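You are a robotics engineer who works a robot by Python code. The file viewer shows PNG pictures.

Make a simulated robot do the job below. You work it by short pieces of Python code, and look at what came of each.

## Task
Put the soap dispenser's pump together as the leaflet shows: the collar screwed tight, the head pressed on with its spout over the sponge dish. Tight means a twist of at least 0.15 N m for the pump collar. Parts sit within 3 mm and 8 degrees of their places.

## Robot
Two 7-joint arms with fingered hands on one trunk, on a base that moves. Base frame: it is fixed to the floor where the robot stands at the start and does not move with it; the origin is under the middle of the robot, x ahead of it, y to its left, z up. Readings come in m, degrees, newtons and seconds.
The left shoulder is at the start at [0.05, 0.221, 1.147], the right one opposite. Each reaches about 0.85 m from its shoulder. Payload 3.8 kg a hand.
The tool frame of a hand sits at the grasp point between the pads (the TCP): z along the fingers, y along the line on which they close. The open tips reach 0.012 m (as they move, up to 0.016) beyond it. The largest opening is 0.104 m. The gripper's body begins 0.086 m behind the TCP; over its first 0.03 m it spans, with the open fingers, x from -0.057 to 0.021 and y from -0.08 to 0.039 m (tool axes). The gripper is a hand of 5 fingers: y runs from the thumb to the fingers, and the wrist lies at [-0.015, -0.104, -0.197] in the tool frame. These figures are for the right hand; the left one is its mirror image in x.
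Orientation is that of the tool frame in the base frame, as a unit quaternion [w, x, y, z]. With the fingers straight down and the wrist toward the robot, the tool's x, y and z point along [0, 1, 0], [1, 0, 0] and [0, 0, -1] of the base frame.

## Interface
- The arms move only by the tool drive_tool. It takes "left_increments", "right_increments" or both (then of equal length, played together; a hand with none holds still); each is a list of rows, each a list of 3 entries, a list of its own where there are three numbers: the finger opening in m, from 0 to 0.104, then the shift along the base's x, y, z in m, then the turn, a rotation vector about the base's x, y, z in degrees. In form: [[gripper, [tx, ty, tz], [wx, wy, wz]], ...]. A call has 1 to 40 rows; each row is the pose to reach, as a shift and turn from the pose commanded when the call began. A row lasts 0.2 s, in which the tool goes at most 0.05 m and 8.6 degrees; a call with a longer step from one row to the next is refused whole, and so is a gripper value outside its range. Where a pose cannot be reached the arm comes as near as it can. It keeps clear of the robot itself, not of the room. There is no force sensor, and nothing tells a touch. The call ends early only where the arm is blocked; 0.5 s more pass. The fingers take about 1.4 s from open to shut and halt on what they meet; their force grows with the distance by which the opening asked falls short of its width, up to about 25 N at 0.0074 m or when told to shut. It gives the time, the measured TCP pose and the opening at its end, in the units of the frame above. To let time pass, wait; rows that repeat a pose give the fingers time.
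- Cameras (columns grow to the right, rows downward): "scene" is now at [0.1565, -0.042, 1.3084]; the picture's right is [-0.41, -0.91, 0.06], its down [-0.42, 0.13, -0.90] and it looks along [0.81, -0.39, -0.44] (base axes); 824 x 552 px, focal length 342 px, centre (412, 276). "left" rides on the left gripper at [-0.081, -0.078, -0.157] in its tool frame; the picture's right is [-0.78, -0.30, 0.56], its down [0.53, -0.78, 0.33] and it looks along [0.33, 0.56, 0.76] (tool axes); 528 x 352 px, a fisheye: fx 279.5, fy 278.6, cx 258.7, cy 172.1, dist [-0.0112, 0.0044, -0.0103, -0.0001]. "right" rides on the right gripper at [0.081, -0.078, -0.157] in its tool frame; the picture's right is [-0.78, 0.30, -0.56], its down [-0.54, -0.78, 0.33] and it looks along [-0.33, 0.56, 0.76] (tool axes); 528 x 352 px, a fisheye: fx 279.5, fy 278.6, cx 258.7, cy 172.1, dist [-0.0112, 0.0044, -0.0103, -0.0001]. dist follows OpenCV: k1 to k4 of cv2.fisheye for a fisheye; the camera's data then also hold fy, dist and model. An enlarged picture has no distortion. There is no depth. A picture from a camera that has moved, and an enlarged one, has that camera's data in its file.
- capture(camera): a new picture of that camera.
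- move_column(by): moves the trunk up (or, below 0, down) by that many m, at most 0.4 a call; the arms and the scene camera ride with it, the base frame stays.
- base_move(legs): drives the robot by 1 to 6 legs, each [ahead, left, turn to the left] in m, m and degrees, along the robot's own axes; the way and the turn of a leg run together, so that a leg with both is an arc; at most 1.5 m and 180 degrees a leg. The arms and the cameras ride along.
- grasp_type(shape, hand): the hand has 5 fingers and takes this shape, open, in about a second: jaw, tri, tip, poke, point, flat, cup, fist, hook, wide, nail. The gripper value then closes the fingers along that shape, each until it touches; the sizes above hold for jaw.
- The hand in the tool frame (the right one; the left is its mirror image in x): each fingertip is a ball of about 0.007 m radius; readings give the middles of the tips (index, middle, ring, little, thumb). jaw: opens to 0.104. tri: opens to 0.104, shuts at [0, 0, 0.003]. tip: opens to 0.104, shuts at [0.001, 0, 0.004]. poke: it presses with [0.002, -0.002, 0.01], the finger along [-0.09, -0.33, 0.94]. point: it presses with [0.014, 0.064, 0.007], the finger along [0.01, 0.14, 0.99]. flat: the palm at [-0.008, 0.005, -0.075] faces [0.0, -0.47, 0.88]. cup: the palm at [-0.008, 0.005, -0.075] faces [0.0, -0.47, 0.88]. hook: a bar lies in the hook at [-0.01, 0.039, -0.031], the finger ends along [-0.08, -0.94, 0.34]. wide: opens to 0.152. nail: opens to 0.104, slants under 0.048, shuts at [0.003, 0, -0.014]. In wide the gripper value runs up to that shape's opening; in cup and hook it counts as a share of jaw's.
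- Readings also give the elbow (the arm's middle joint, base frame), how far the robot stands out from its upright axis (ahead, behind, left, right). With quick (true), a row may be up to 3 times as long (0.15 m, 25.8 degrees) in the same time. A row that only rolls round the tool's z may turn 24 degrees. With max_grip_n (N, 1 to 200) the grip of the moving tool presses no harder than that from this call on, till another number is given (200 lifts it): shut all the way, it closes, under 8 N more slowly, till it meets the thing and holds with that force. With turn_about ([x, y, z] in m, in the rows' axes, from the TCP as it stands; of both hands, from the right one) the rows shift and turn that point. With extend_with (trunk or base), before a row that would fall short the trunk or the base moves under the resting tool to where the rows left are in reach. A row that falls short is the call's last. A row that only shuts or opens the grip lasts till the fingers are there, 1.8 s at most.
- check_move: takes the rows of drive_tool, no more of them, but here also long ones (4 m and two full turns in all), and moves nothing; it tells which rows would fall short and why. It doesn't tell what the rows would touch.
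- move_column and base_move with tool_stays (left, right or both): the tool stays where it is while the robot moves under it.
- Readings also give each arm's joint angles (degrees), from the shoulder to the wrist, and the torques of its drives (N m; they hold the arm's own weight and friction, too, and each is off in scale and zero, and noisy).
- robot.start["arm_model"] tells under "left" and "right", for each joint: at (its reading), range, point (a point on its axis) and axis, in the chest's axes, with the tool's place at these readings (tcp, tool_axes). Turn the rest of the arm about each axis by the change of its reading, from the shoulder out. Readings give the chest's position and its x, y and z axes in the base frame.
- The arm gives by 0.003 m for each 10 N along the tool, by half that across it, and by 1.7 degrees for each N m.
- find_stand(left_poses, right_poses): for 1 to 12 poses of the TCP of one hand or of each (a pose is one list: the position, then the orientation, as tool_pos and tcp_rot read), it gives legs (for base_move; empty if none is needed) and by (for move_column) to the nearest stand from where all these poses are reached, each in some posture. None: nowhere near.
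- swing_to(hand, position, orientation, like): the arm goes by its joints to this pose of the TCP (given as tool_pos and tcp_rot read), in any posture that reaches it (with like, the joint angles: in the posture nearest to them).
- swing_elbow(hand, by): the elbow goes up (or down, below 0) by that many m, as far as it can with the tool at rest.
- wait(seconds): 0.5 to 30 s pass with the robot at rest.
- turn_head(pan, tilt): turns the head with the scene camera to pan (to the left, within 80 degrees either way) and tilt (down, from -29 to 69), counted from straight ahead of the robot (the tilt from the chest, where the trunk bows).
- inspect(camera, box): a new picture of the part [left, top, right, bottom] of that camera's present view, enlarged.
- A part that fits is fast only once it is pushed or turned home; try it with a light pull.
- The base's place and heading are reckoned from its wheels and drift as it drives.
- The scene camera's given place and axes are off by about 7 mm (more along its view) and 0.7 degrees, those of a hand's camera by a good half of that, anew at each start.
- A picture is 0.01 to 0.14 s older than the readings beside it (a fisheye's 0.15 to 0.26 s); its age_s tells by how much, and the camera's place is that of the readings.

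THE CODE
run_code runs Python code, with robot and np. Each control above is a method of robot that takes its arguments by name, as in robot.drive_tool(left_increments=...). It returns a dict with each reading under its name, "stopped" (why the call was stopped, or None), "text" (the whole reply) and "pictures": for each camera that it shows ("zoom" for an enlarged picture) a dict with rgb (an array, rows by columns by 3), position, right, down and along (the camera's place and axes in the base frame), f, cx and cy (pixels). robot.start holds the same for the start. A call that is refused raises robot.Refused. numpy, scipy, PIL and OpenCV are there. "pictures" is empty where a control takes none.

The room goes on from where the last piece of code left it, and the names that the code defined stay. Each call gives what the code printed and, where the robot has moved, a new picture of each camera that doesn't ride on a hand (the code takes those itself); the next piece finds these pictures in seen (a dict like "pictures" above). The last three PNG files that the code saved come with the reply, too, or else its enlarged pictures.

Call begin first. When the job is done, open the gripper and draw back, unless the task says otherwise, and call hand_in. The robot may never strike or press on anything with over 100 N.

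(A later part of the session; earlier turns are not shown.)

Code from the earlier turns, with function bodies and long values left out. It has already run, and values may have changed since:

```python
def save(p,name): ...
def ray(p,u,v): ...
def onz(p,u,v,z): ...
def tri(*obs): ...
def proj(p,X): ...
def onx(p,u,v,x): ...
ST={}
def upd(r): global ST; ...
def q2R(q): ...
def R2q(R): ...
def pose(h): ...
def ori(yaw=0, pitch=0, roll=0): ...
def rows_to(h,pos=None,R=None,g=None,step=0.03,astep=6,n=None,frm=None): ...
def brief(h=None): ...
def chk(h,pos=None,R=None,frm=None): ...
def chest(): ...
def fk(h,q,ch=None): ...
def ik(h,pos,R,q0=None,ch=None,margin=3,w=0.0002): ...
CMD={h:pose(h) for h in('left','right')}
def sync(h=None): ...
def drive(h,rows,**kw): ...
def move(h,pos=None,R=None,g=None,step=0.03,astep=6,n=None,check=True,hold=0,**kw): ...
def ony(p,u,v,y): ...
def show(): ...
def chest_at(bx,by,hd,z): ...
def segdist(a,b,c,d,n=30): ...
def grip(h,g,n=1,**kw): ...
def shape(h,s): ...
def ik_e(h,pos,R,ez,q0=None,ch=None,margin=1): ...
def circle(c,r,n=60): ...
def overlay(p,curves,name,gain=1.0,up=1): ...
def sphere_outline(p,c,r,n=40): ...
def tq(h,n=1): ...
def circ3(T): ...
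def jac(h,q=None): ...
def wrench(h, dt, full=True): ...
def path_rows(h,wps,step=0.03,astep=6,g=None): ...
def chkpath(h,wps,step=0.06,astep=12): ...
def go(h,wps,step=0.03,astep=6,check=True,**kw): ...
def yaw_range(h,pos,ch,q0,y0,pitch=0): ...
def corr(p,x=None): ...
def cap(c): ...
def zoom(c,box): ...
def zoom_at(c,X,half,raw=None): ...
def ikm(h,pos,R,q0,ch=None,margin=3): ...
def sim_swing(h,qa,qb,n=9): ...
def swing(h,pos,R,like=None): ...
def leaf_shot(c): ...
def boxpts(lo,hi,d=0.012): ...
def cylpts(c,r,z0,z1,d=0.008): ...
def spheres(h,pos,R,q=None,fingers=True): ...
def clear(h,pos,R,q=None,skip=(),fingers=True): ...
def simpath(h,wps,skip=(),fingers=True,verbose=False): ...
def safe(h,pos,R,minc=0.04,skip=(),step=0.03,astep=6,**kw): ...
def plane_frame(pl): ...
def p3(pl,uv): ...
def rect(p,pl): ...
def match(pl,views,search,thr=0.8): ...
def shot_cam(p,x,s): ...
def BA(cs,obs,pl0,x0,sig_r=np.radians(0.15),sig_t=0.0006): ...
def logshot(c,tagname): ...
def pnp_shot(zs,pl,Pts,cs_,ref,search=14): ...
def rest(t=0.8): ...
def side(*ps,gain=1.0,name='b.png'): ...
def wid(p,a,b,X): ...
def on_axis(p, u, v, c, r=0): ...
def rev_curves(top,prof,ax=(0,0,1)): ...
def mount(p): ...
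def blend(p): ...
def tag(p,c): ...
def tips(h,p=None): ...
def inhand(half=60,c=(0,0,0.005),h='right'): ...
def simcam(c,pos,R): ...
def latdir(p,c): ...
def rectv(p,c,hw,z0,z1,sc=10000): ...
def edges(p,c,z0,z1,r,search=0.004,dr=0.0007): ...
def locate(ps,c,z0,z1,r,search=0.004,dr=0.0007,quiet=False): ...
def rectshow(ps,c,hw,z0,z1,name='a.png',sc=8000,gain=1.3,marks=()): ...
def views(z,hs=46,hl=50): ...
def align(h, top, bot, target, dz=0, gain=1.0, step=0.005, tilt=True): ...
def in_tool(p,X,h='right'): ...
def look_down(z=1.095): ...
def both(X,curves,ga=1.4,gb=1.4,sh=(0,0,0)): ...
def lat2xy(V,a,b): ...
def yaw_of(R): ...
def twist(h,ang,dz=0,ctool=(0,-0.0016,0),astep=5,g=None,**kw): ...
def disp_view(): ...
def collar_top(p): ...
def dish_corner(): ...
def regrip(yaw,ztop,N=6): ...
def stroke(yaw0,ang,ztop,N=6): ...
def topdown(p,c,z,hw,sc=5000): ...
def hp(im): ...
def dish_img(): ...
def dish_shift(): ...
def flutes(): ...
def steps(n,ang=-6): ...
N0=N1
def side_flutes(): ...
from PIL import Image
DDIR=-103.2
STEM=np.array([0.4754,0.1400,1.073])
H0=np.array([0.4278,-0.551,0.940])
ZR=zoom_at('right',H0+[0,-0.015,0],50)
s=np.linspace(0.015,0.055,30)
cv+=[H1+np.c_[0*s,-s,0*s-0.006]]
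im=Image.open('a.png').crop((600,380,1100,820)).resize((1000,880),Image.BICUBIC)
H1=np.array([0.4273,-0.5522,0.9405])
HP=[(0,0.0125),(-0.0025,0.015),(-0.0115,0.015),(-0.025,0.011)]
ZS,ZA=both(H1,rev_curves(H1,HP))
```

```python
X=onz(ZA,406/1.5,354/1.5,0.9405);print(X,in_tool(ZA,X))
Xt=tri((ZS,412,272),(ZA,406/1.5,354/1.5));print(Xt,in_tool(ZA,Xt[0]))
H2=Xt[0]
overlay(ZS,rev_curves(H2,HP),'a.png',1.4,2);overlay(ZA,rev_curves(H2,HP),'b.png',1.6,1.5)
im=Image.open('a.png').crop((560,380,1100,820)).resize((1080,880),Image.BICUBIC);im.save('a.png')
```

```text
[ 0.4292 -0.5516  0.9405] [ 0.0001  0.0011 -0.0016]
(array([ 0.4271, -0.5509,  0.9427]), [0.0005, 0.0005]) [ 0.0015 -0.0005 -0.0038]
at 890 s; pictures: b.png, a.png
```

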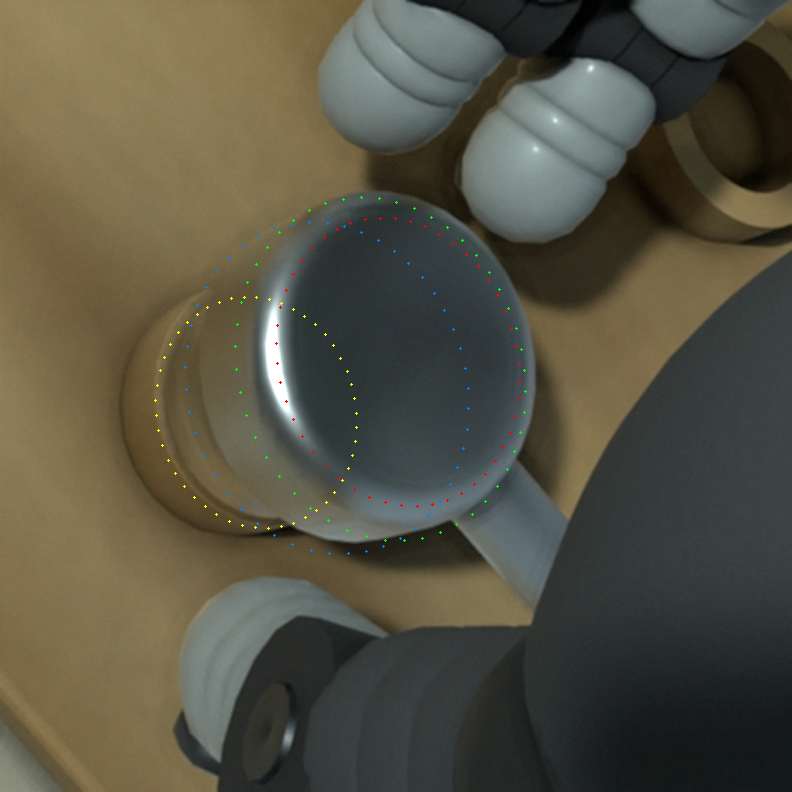

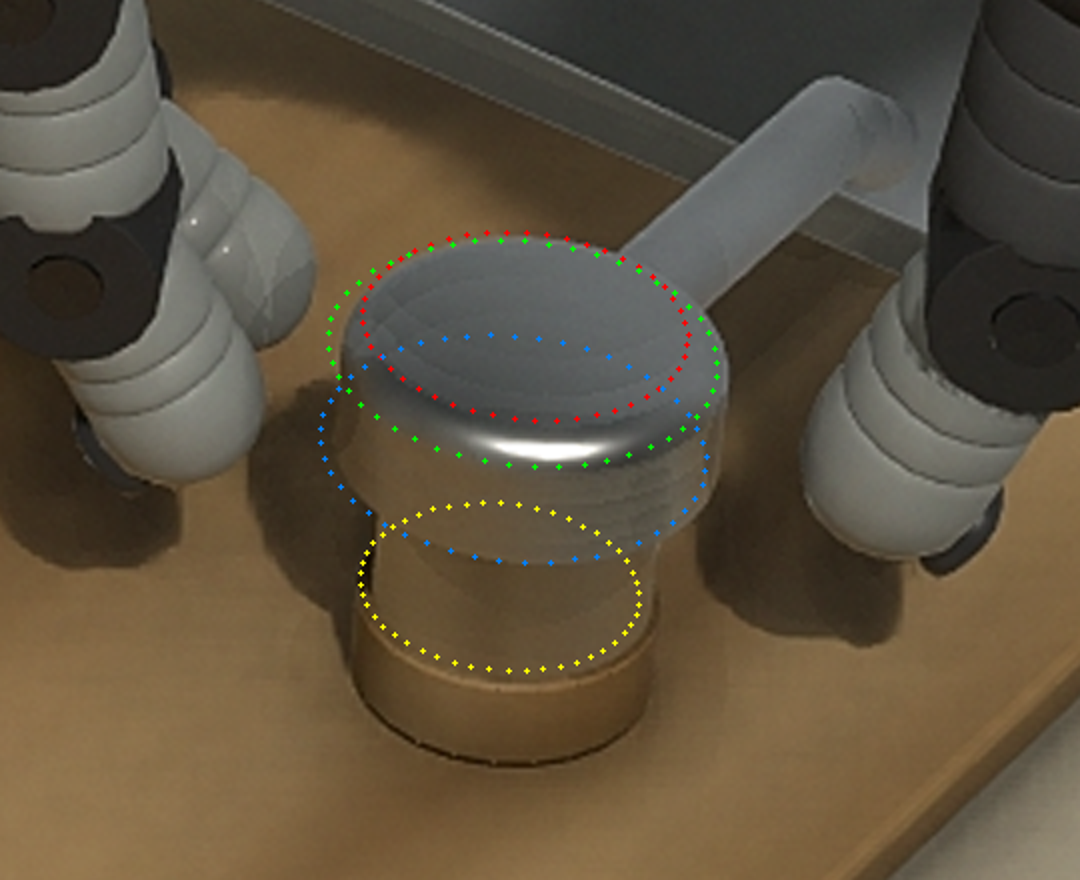

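```python
grip('right',0.0,n=2,max_grip_n=6); rest(0.8)
brief('right'); print(np.array(ST['right_fingertips']).round(4), circ3(np.array(ST['right_fingertips'])))
ZS,ZA=both(H1,[])
```

```text
right [ 0.4286 -0.5523  0.9385] z [ 0.001 -0.003 -1.   ] y [ 0.928  0.372 -0.001] w 0.0222 J [110.1, 112.6, -103.8, 102.7, 106.4, -58.7, -38.2] elb [0.0187, -0.5199, 1.1436]
[[ 0.0098  0.0179  0.0038]
 [-0.0076  0.0179  0.0036]
 [-0.0246 -0.0047 -0.0647]
 [-0.0375 -0.0065 -0.0703]
 [-0.0003 -0.0205  0.0023]] (array([ 0.0011, -0.0003]), np.float64(0.020208578623957654))
tcp [ 0.4284 -0.552   0.9389] cmd [ 0.4279 -0.5528  0.9398]
at 892 s; pictures: scene, a.png, b.png
```

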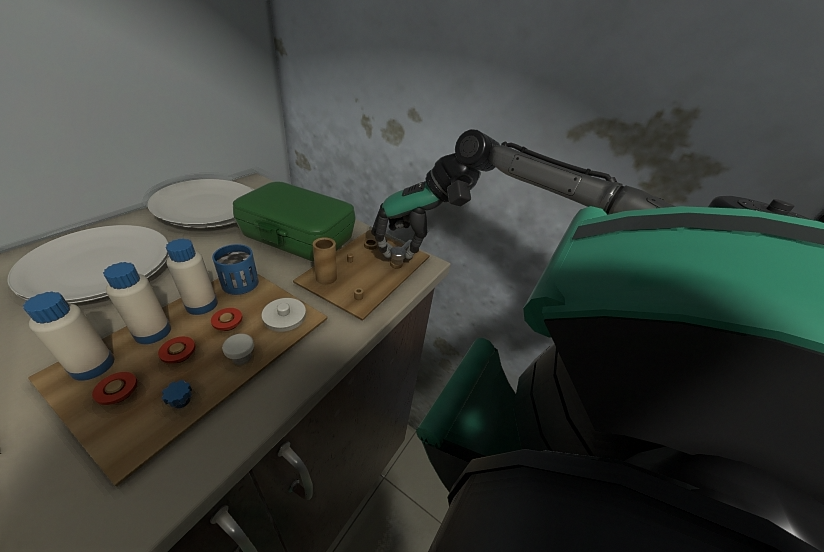

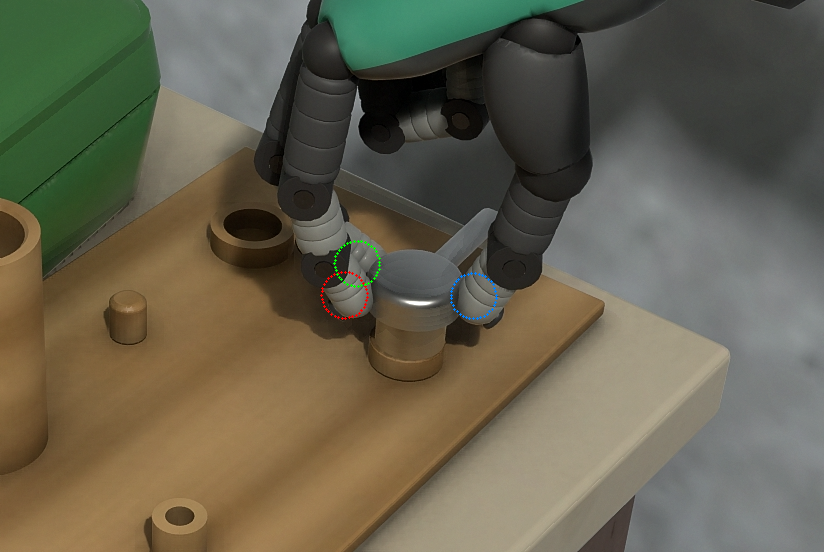

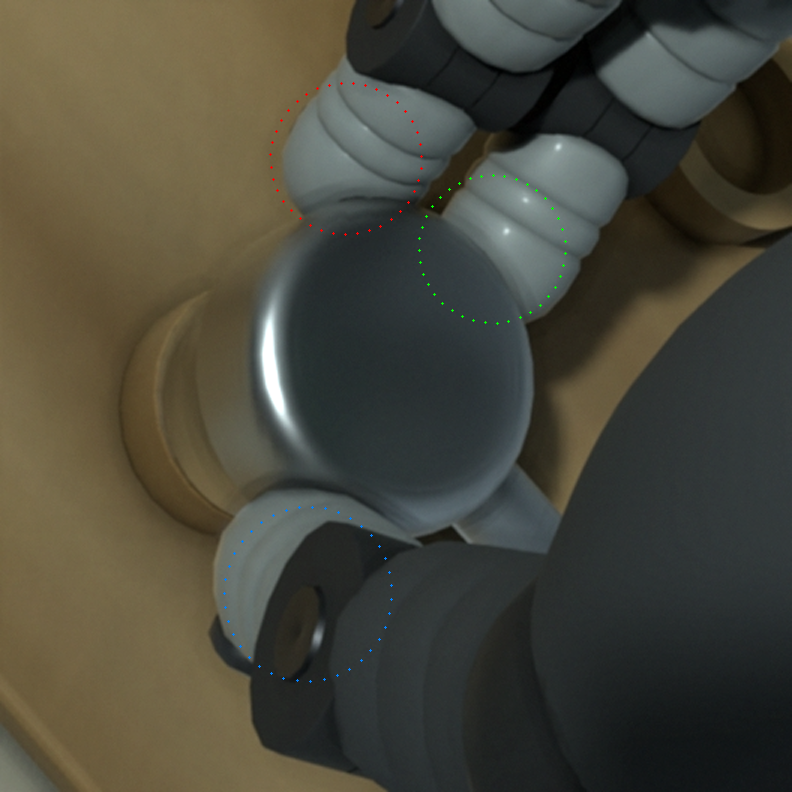

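```python
p,R=CMD['right']
go('right',[(p+[0,0,0.008],None)],step=0.002); rest(0.6)
brief('right'); Za=zoom_at('scene',H1,46)
go('right',[(p+[0,0,0.04],None)],step=0.004); rest(0.8)
brief('right'); print(np.array(ST['right_fingertips']).round(4), circ3(np.array(ST['right_fingertips'])))
Image.fromarray(np.asarray(Za['rgb']).astype('uint8')).save('c.png')
ZS,ZA=both(H1+[0,0,0.04],[],sh=(0,0,-0.015))
```

```text
right [ 0.4283 -0.553   0.9468] z [ 0.001 -0.003 -1.   ] y [ 0.928  0.372 -0.001] w 0.022 J [110.1, 112.6, -102.5, 102.7, 106.4, -60.0, -37.7] elb [0.0181, -0.5186, 1.1414]
right [ 0.428  -0.5515  0.9783] z [ 0.001 -0.003 -1.   ] y [ 0.928  0.372 -0.001] w 0.0219 J [110.3, 112.3, -97.6, 102.9, 106.5, -64.6, -35.5] elb [0.0201, -0.5174, 1.1455]
[[ 0.009   0.0173  0.0039]
 [-0.0088  0.0177  0.0042]
 [-0.0262 -0.0051 -0.0657]
 [-0.0375 -0.0065 -0.0703]
 [ 0.0013 -0.0198  0.0034]] (array([-0.0003, -0.0001]), np.float64(0.0197448958821623))
tcp [ 0.4275 -0.5523  0.9784] cmd [ 0.4279 -0.5528  0.9798]
at 897 s; pictures: scene, c.png, a.png, b.png
```

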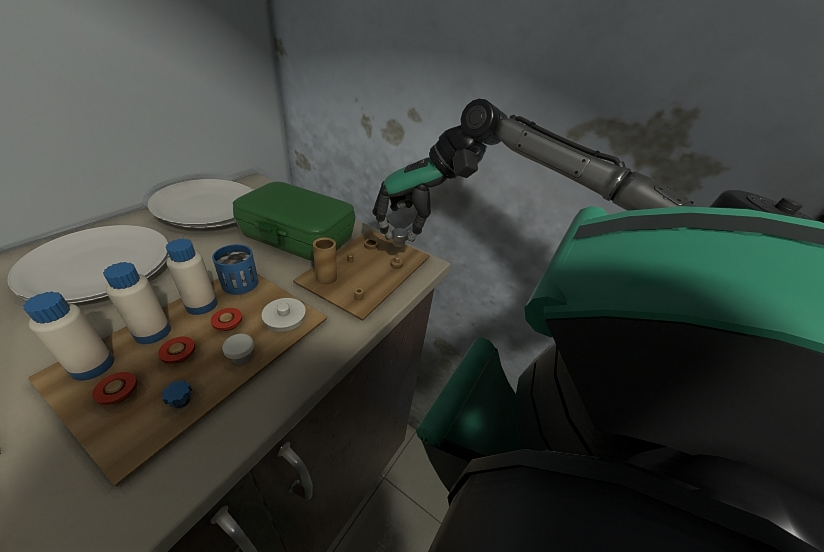

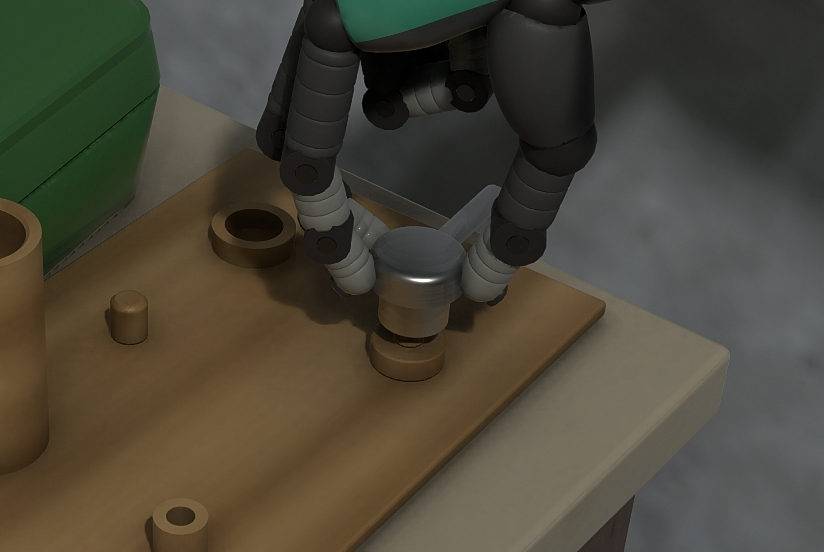

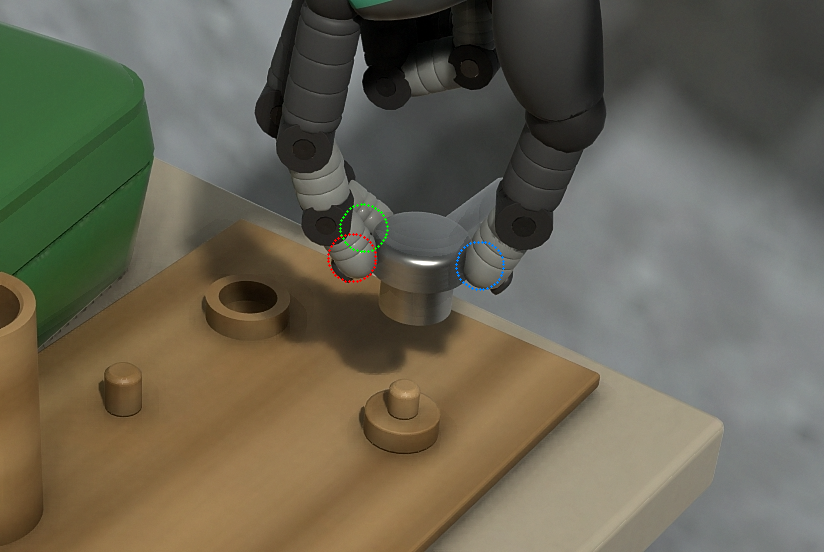

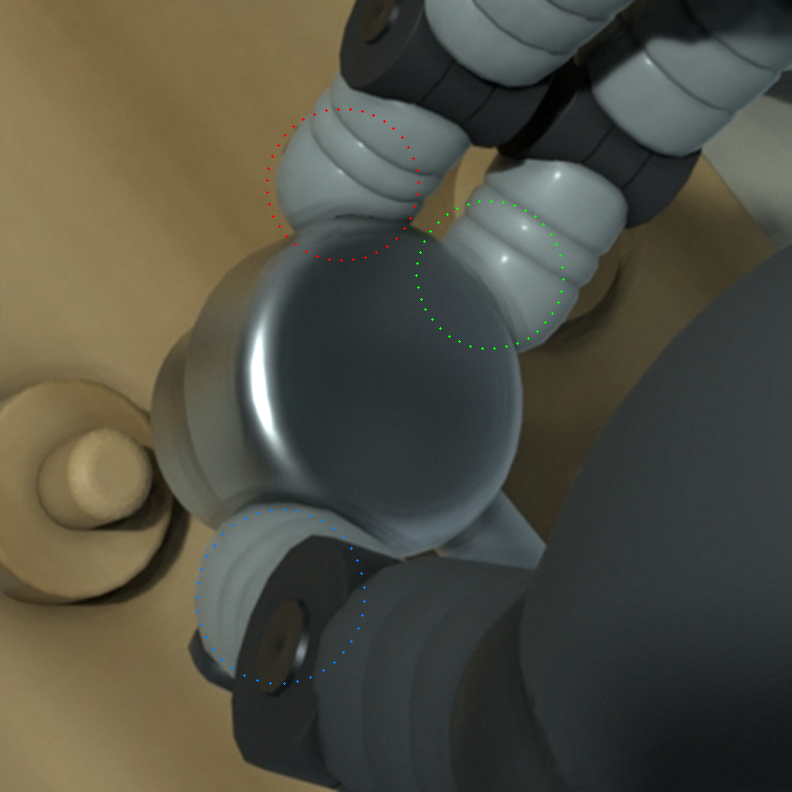

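```python
p,R=CMD['right']
go('right',[([0.43,-0.55,1.09],None),([0.46,-0.38,1.12],ori(15)),([0.475,-0.15,1.14],ori(15))],step=0.02)
upd(robot.turn_head(pan=22,tilt=30))
rows=path_rows('right',[([0.4754,0.03,1.14],ori(10)),([0.4754,0.14,1.13],ori(8)),([0.4754,0.14,1.06],ori(8))],0.03,6,None)
print(robot.check_move(right_increments=rows)['text'][:600])
go('right',[([0.4754,0.03,1.14],ori(10))],step=0.02); rest(0.8); brief('right'); brief('left')
```

```text
every row is in reach
right fingertips at the last pose, as now bent (base frame): [[0.492, 0.152, 1.055], [0.493, 0.134, 1.055], [0.474, 0.114, 1.124], [0.474, 0.103, 1.129], [0.455, 0.138, 1.056]]
right [0.4742 0.031  1.1377] z [ 0.004 -0.001 -1.   ] y [0.985 0.173 0.004] w 0.022 J [122.2, 22.7, -83.5, 112.1, 81.0, -89.5, 79.8] elb [0.3543, -0.3275, 1.289]
left [0.5359 0.2646 1.0583] z [ 0.511 -0.616 -0.6  ] y [ 0.632 -0.204  0.747] w 0.1038 J [-18.2, 51.5, 32.5, 122.4, 117.9, -34.9, -36.3] elb [0.0644, 0.4442, 1.0025]
at 908 s; pictures: scene
```

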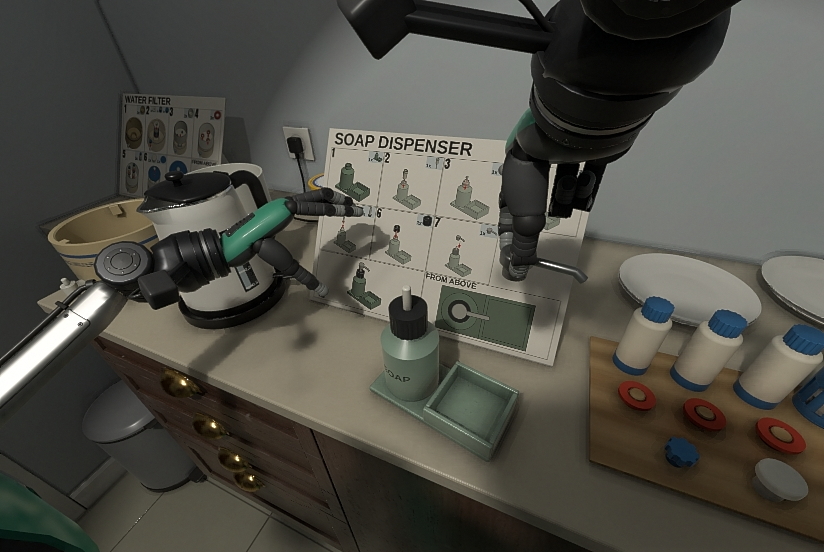

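```python
go('right',[([0.4754,0.14,1.13],ori(8)),([0.4754,0.14,1.111],ori(8))],step=0.012); rest(0.8); brief('right')
print(np.array(ST['right_fingertips']).round(4), circ3(tips('right')))
V=views(1.085,46,55)
rectshow(V,STEM,0.03,1.04,1.13,marks=(0.005,0.011),name='a.png',sc=8000)
side(*V,gain=1.3)
```

```text
right [0.4748 0.1403 1.1109] z [-0.001 -0.007 -1.   ] y [ 0.991  0.137 -0.002] w 0.022 J [121.4, 0.7, -87.4, 94.7, 78.0, -88.5, 86.2] elb [0.367, -0.2159, 1.2916]
[[ 0.0093  0.0168  0.0039]
 [-0.0088  0.0177  0.0042]
 [-0.0262 -0.0051 -0.0657]
 [-0.0375 -0.0065 -0.0703]
 [ 0.0003 -0.021   0.0037]] (array([0.4741, 0.1395]), np.float64(0.020219164044882346))
at 912 s; pictures: scene, a.png, b.png
```

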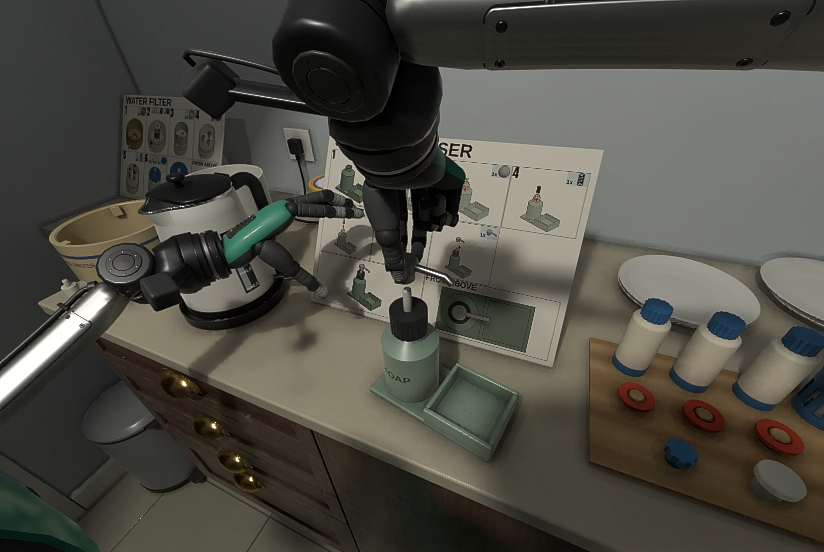

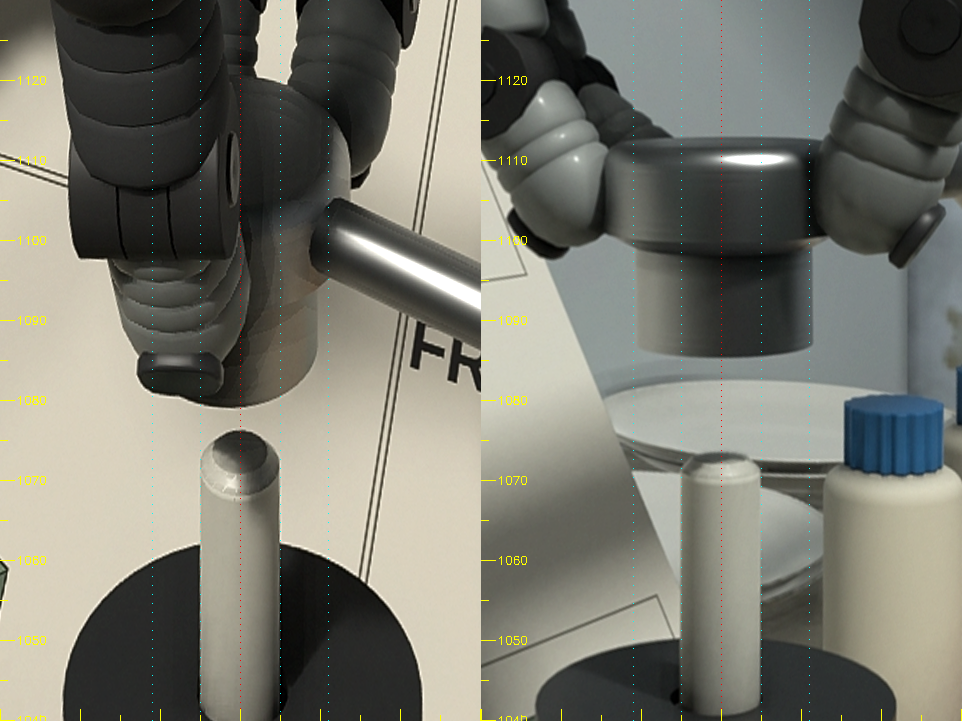

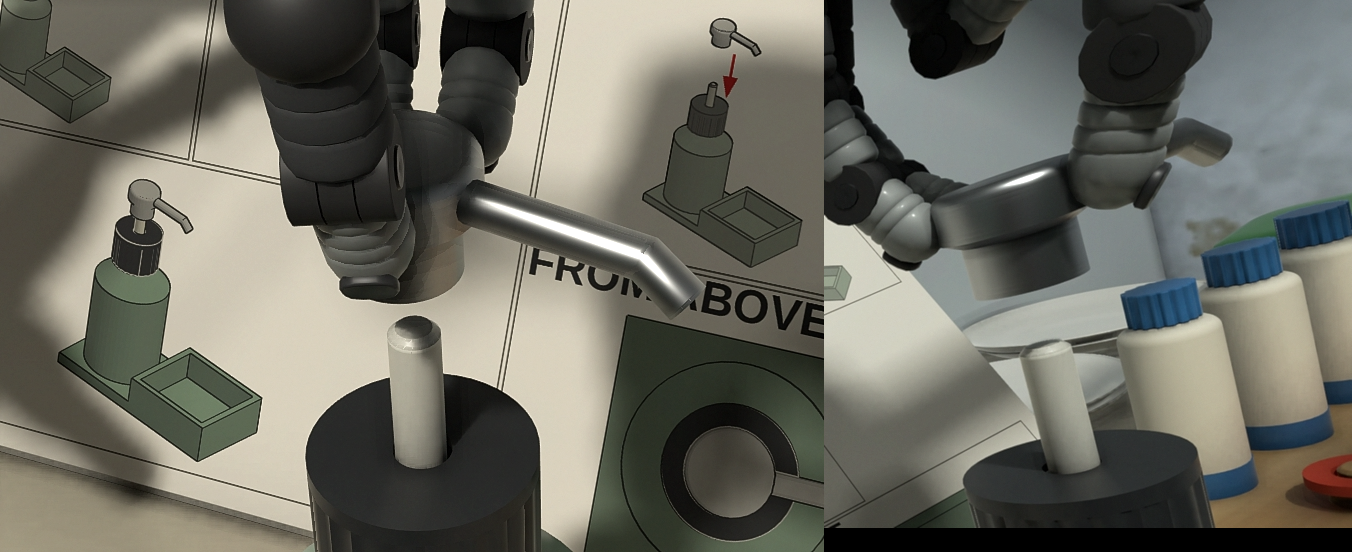

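```python
off=lat2xy(V,-1.35,0.45);print('off',off)
HC=STEM[:2]+off[:2]
ZL=zoom_at('left',np.r_[HC+0.045*np.array([np.cos(np.radians(DDIR)),np.sin(np.radians(DDIR))]),1.10],30)
ZS=zoom_at('scene',np.r_[HC+0.025*np.array([np.cos(np.radians(DDIR)),np.sin(np.radians(DDIR))]),1.10],46)
E=tri((V[0],648,253),(V[1],373,134));print(E, np.degrees(np.arctan2(*(E[0][:2]-HC)[::-1])),np.linalg.norm(E[0][:2]-HC))
def spout(top,a,L=0.05,dz0=-0.006,dz1=-0.008):
    s=np.linspace(0.015,L,25);d=np.array([np.cos(np.radians(a)),np.sin(np.radians(a)),0])
    return np.array(top)+np.outer(s,d)+np.outer(dz0+(dz1-dz0)*(s-0.015)/(L-0.015),[0,0,1])
top=np.r_[HC,1.1118]
cv=[spout(top,DDIR),spout(top,DDIR+8),spout(top,DDIR-8)]
overlay(ZS,cv,'a.png',1.3);overlay(ZL,cv,'b.png',1.5,1.5)
```

```text
off [-0.0012  0.0009  0.    ]
(array([0.4637, 0.0928, 1.1072]), [0.0019, 0.0019]) -102.25560911367891 0.04930394881338184
at 912 s; pictures: a.png, b.png
```

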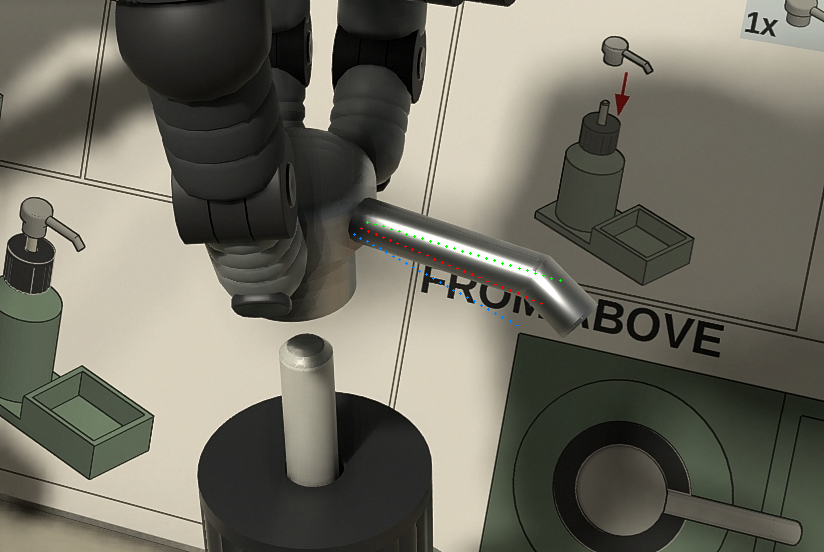

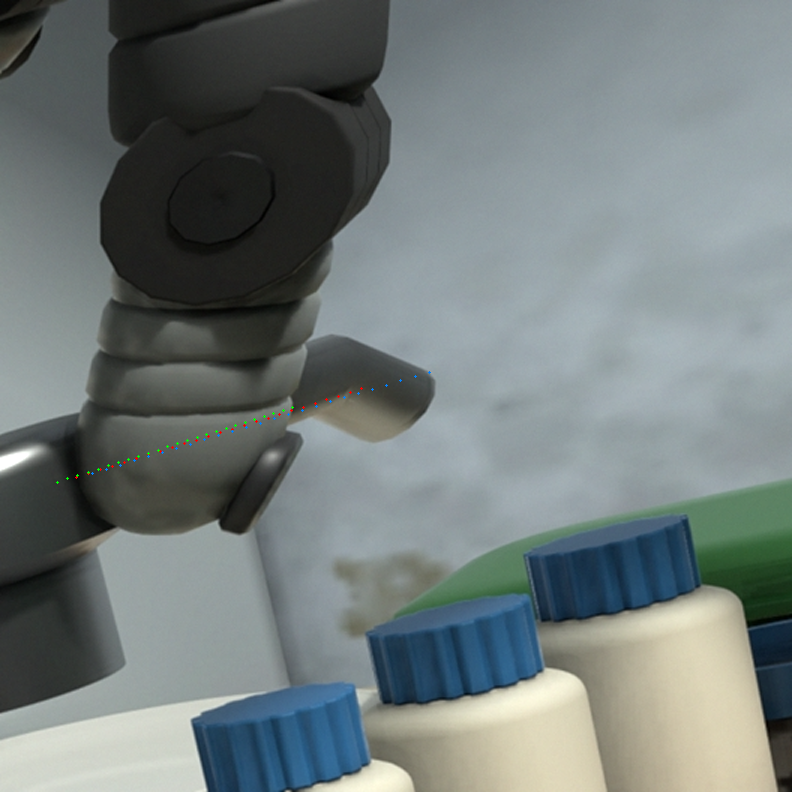

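```python
for a,b in (((533,280),(328,376)),((575,325),(408,414))):
    E=tri((ZS,*a),(ZL,b[0]/1.5,b[1]/1.5));print(E, np.degrees(np.arctan2(*(E[0][:2]-HC)[::-1])).round(1),np.linalg.norm(E[0][:2]-HC).round(4))
for z in (1.105,1.1058,1.1066):
    A=onz(ZS,400,231,z);B=onz(ZS,510,271,z);print(z,np.degrees(np.arctan2(*(B-A)[:2][::-1])).round(1),np.degrees(np.arctan2(*(B[:2]-HC)[::-1])).round(1))
```

```text
(array([0.4646, 0.0942, 1.1064]), [0.0003, 0.0003]) -101.7 0.0477
(array([0.4627, 0.0864, 1.0999]), [0.0007, 0.0007]) -101.9 0.0557
1.105 -103.5 -98.5
1.1058 -103.5 -99.8
1.1066 -103.5 -101.1
at 912 s; pictures: none, as the robot has not moved
```

```python
p,R=CMD['right']
go('right',[(p-off+[0,0,-0.0115],ori(7.5))],step=0.003); rest(0.8); brief('right')
V=views(1.08,46,50)
rectshow(V,STEM,0.025,1.04,1.115,marks=(0.005,0.011),name='a.png',sc=10000)
TB=tq('right',4);print(TB.round(2))
```

```text
right [0.4761 0.1406 1.0963] z [-0.001 -0.007 -1.   ] y [ 0.992  0.13  -0.002] w 0.0218 J [120.5, 0.7, -88.4, 95.3, 76.9, -88.1, 87.4] elb [0.3713, -0.2172, 1.2855]
[12.94  3.43  6.5  -1.7  -0.79  0.08  0.07]
at 916 s; pictures: scene, a.png
```

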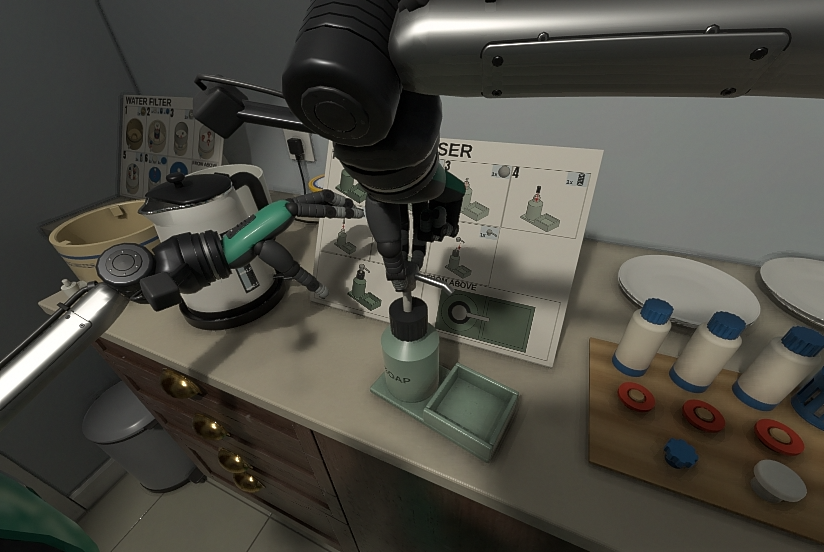

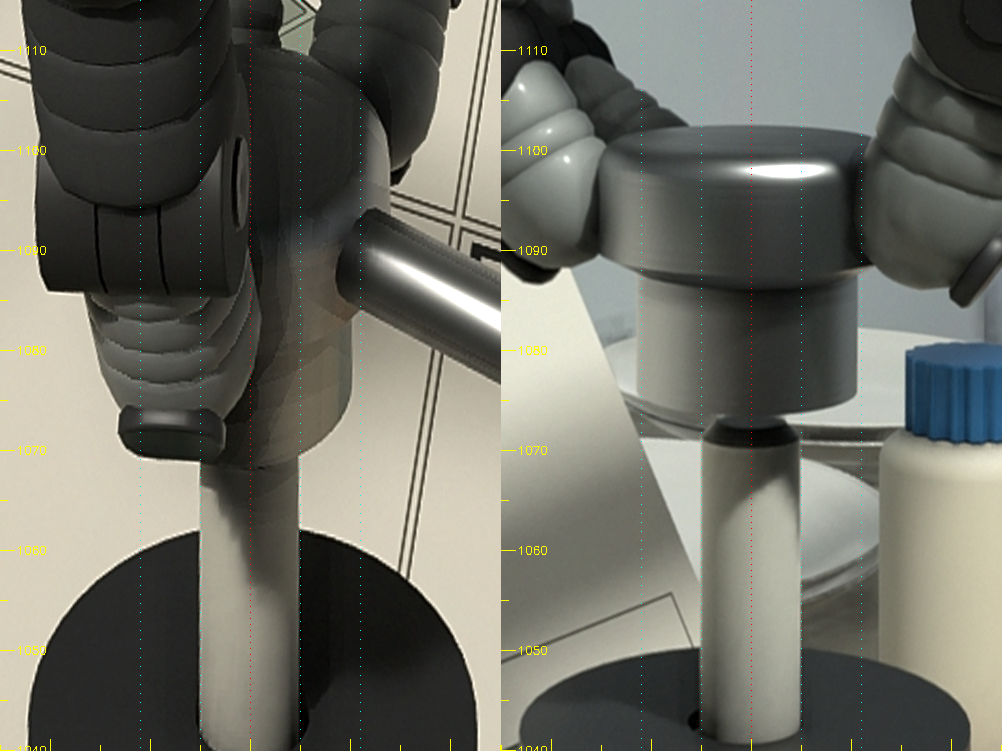

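```python
off=lat2xy(V,-0.75,-0.35);print(off)
p,R=CMD['right']
go('right',[(p-off,None),(p-off+[0,0,-0.009],None)],step=0.0015); rest(0.8); brief('right');print(CMD['right'][0])
t=tq('right',4);print(t.round(2),wrench('right',t-TB,True).round(2))
V=views(1.07,46,50)
rectshow(V,STEM,0.025,1.035,1.11,marks=(0.005,0.011),name='a.png',sc=10000)
```

```text
[-0.0001  0.0008  0.    ]
right [0.4757 0.1386 1.0917] z [ 0.    -0.006 -1.   ] y [ 0.992  0.13  -0.   ] w 0.022 J [119.8, 0.9, -89.0, 96.1, 76.0, -87.7, 88.2] elb [0.3729, -0.2161, 1.2803]
[0.4767 0.1383 1.0905]
[11.54  2.88  5.16 -1.12 -0.42 -0.01  0.04] [-0.21 -0.26 -3.8   0.03 -0.06 -0.  ]
at 921 s; pictures: scene, a.png
```

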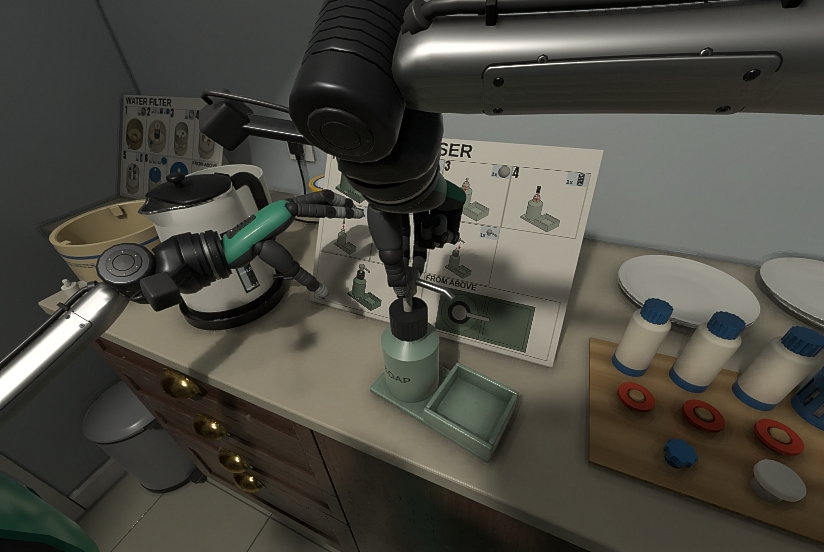

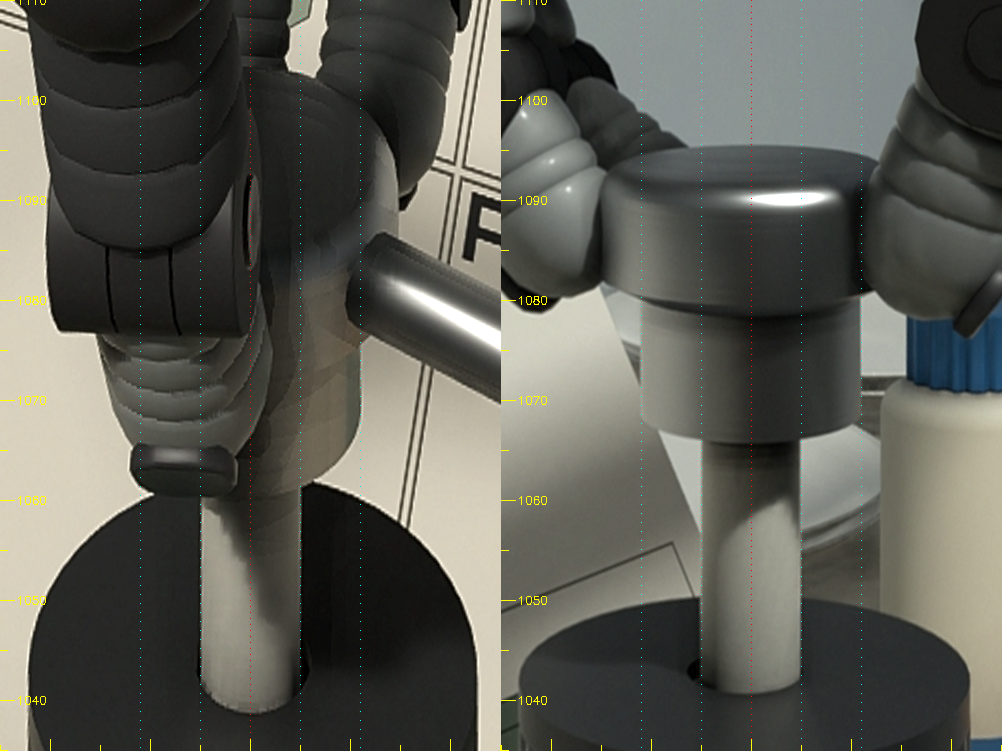

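```python
grip('right',0.0,max_grip_n=14); rest(0.5)
ims=[]
def leftrect(z0=1.035,z1=1.11,sc=6000,hw=0.022):
    Z=zoom_at('left',np.r_[N0[:2],1.068],50);rectshow([Z],STEM,hw,z0,z1,marks=(0.005,0.011),name='t.png',sc=sc);return np.array(Image.open('t.png'))
for k in range(4):
    p,R=CMD['right'];go('right',[(p+[0,0,-0.003],None)],step=0.001); rest(0.6)
    t=tq('right',3);w=wrench('right',t-TB,True);print(CMD['right'][0][2].round(4),pose('right')[0].round(4),w.round(2),np.array(ST['right_fingertips'])[[0,1,4],2].round(4))
    ims.append(leftrect())
    if w[2]<-16:break
Image.fromarray(np.hstack(ims)).save('a.png')
import os; os.remove('t.png')
```

```text
1.0875 [0.4756 0.1391 1.0892] [ 0.01 -0.04 -4.49 -0.01 -0.04 -0.04] [0.0039 0.003  0.0035]
1.0845 [0.475  0.1386 1.0866] [ 0.03 -0.29 -7.31 -0.01 -0.04 -0.  ] [0.0039 0.003  0.0035]
1.0815 [0.4759 0.1389 1.0829] [ 0.15  0.77 -7.63 -0.15  0.03 -0.09] [0.0039 0.0037 0.0027]
1.0785 [0.4752 0.1382 1.0815] [ 0.04  0.48 -9.63 -0.03  0.02 -0.02] [0.0039 0.0037 0.0027]
at 934 s; pictures: scene, a.png
```

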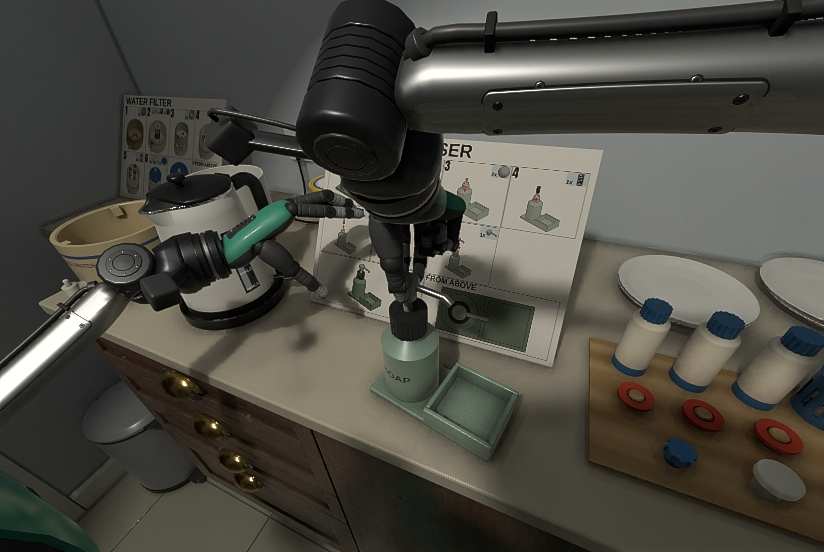

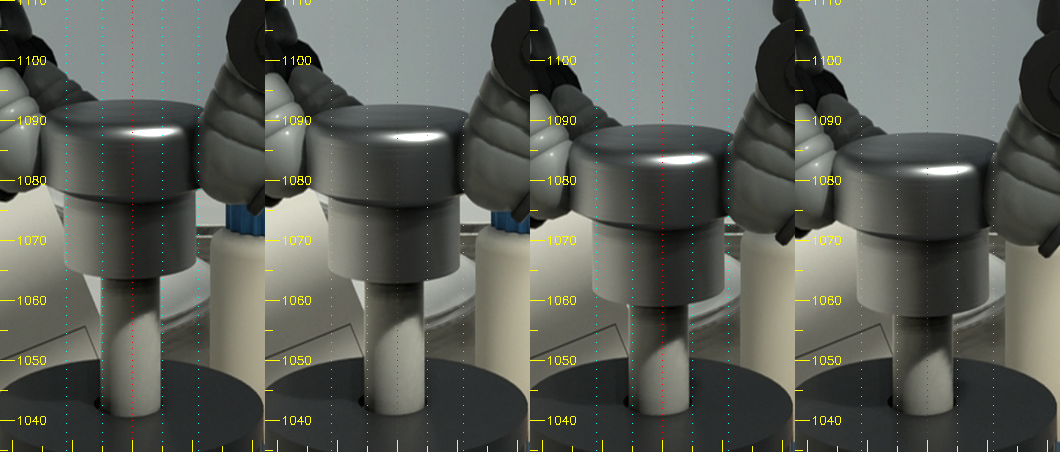

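```python
grip('right',0.0,max_grip_n=24); rest(0.5)
ims=[]
for k in range(5):
    p,R=CMD['right'];go('right',[(p+[0,0,-0.003],None)],step=0.001); rest(0.6)
    t=tq('right',3);w=wrench('right',t-TB,True);print(CMD['right'][0][2].round(4),pose('right')[0].round(4),w.round(2),np.array(ST['right_fingertips'])[[0,1,4],2].round(4))
    ims.append(leftrect())
    if w[2]<-20:break
Image.fromarray(np.hstack(ims)).save('a.png'); os.remove('t.png')
```

```text
1.0755 [0.4756 0.1392 1.0814] [ -0.09   1.42 -12.78  -0.41   0.05  -0.22] [0.0043 0.0027 0.0026]
1.0725 [0.4754 0.1399 1.0807] [ -0.43   0.34 -18.51  -0.04  -0.02  -0.03] [0.0034 0.0027 0.0026]
1.0695 [0.4755 0.1398 1.0804] [ -0.12   1.3  -22.23  -0.25   0.05  -0.13] [0.0034 0.0027 0.0022]
at 944 s; pictures: scene, a.png
```

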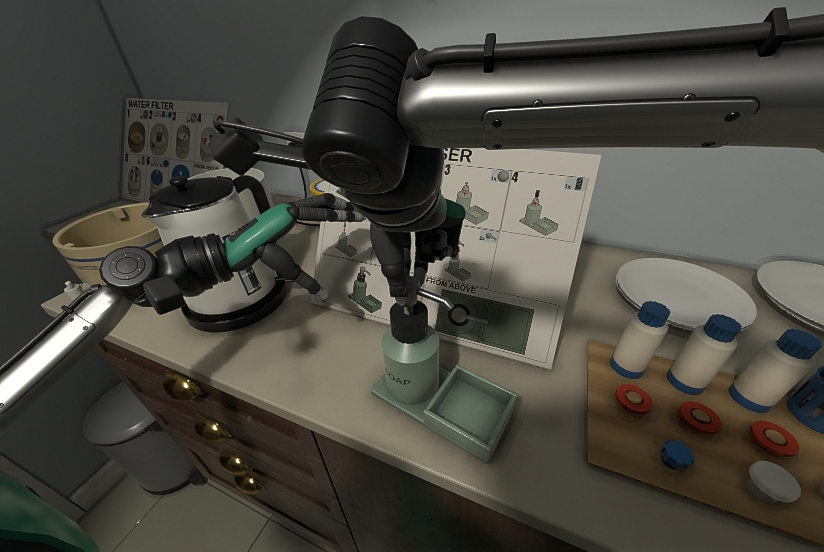

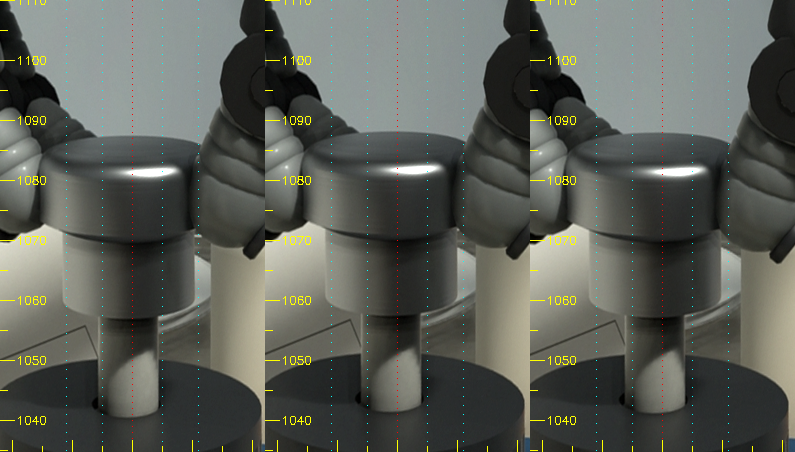

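```python
ims=[]
for z in (1.076,1.081,1.084,1.086,1.088):
    p,R=CMD['right'];go('right',[(np.r_[p[:2],z],None)],step=0.001); rest(0.6)
    t=tq('right',3);w=wrench('right',t-TB,True);print(CMD['right'][0][2].round(4),pose('right')[0].round(4),w.round(2),np.array(ST['right_fingertips'])[[0,1,4],2].round(4))
    ims.append(leftrect())
    if w[2]>3:break
Image.fromarray(np.hstack(ims)).save('a.png'); os.remove('t.png')
```

```text
1.076 [0.4757 0.1398 1.081 ] [  0.01   0.28 -12.04  -0.07  -0.    -0.04] [0.0034 0.0027 0.0032]
1.081 [0.4757 0.1389 1.0814] [-0.39 -0.14 -4.61 -0.09 -0.02 -0.04] [0.0034 0.0027 0.0032]
1.084 [0.4764 0.1382 1.0826] [-0.3  -0.29  0.04 -0.01 -0.11 -0.01] [0.0034 0.0027 0.0032]
1.086 [0.4762 0.1384 1.0853] [-0.29 -0.25  0.08 -0.01 -0.11 -0.02] [0.0034 0.0027 0.0032]
1.088 [0.4765 0.1383 1.0874] [-0.22  0.06  0.08 -0.03 -0.09 -0.04] [0.0034 0.0027 0.0032]
at 960 s; pictures: scene, a.png
```

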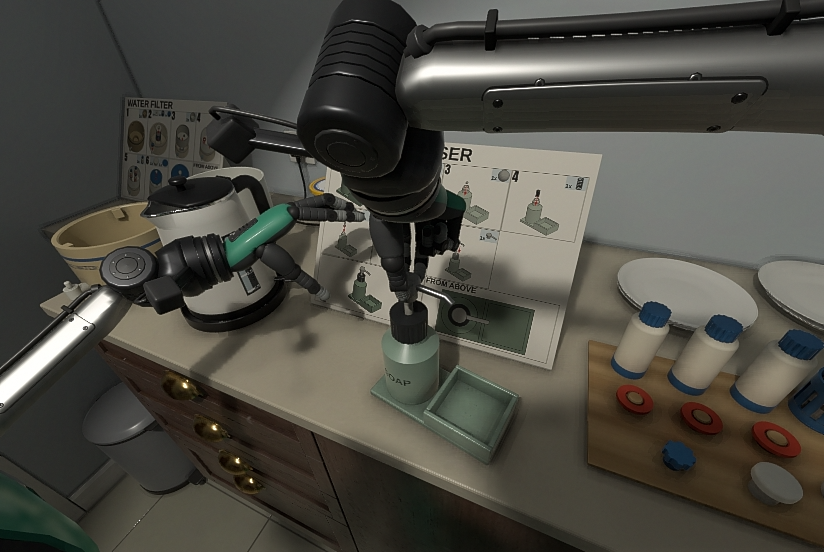

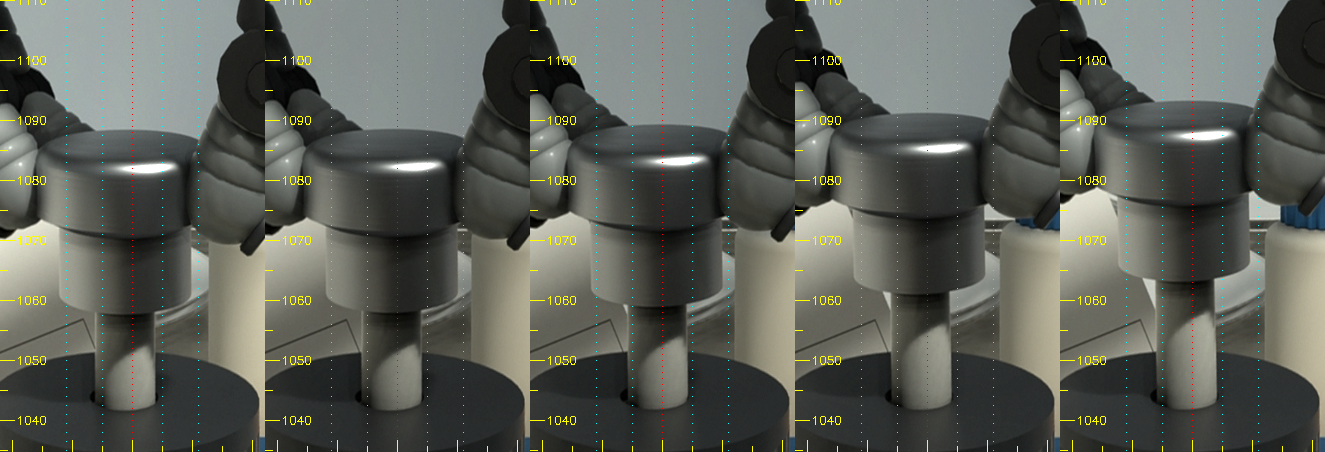

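```python
ims=[]
for z in (1.090,1.092,1.094,1.096,1.098):
    p,R=CMD['right'];go('right',[(np.r_[p[:2],z],None)],step=0.001); rest(0.6)
    t=tq('right',3);w=wrench('right',t-TB,True);print(CMD['right'][0][2].round(4),pose('right')[0].round(4),w.round(2),np.array(ST['right_fingertips'])[[0,1,4],2].round(4))
    ims.append(leftrect())
    if w[2]>2.5:break
Image.fromarray(np.hstack(ims)).save('a.png'); os.remove('t.png')
```

```text
1.09 [0.4757 0.1405 1.0886] [-0.1   0.39  0.09 -0.08 -0.05 -0.05] [0.0034 0.0023 0.0022]
1.092 [0.4757 0.1394 1.0899] [-0.44  0.7   3.15 -0.09 -0.12 -0.07] [0.0034 0.0023 0.0035]
at 966 s; pictures: scene, a.png
```

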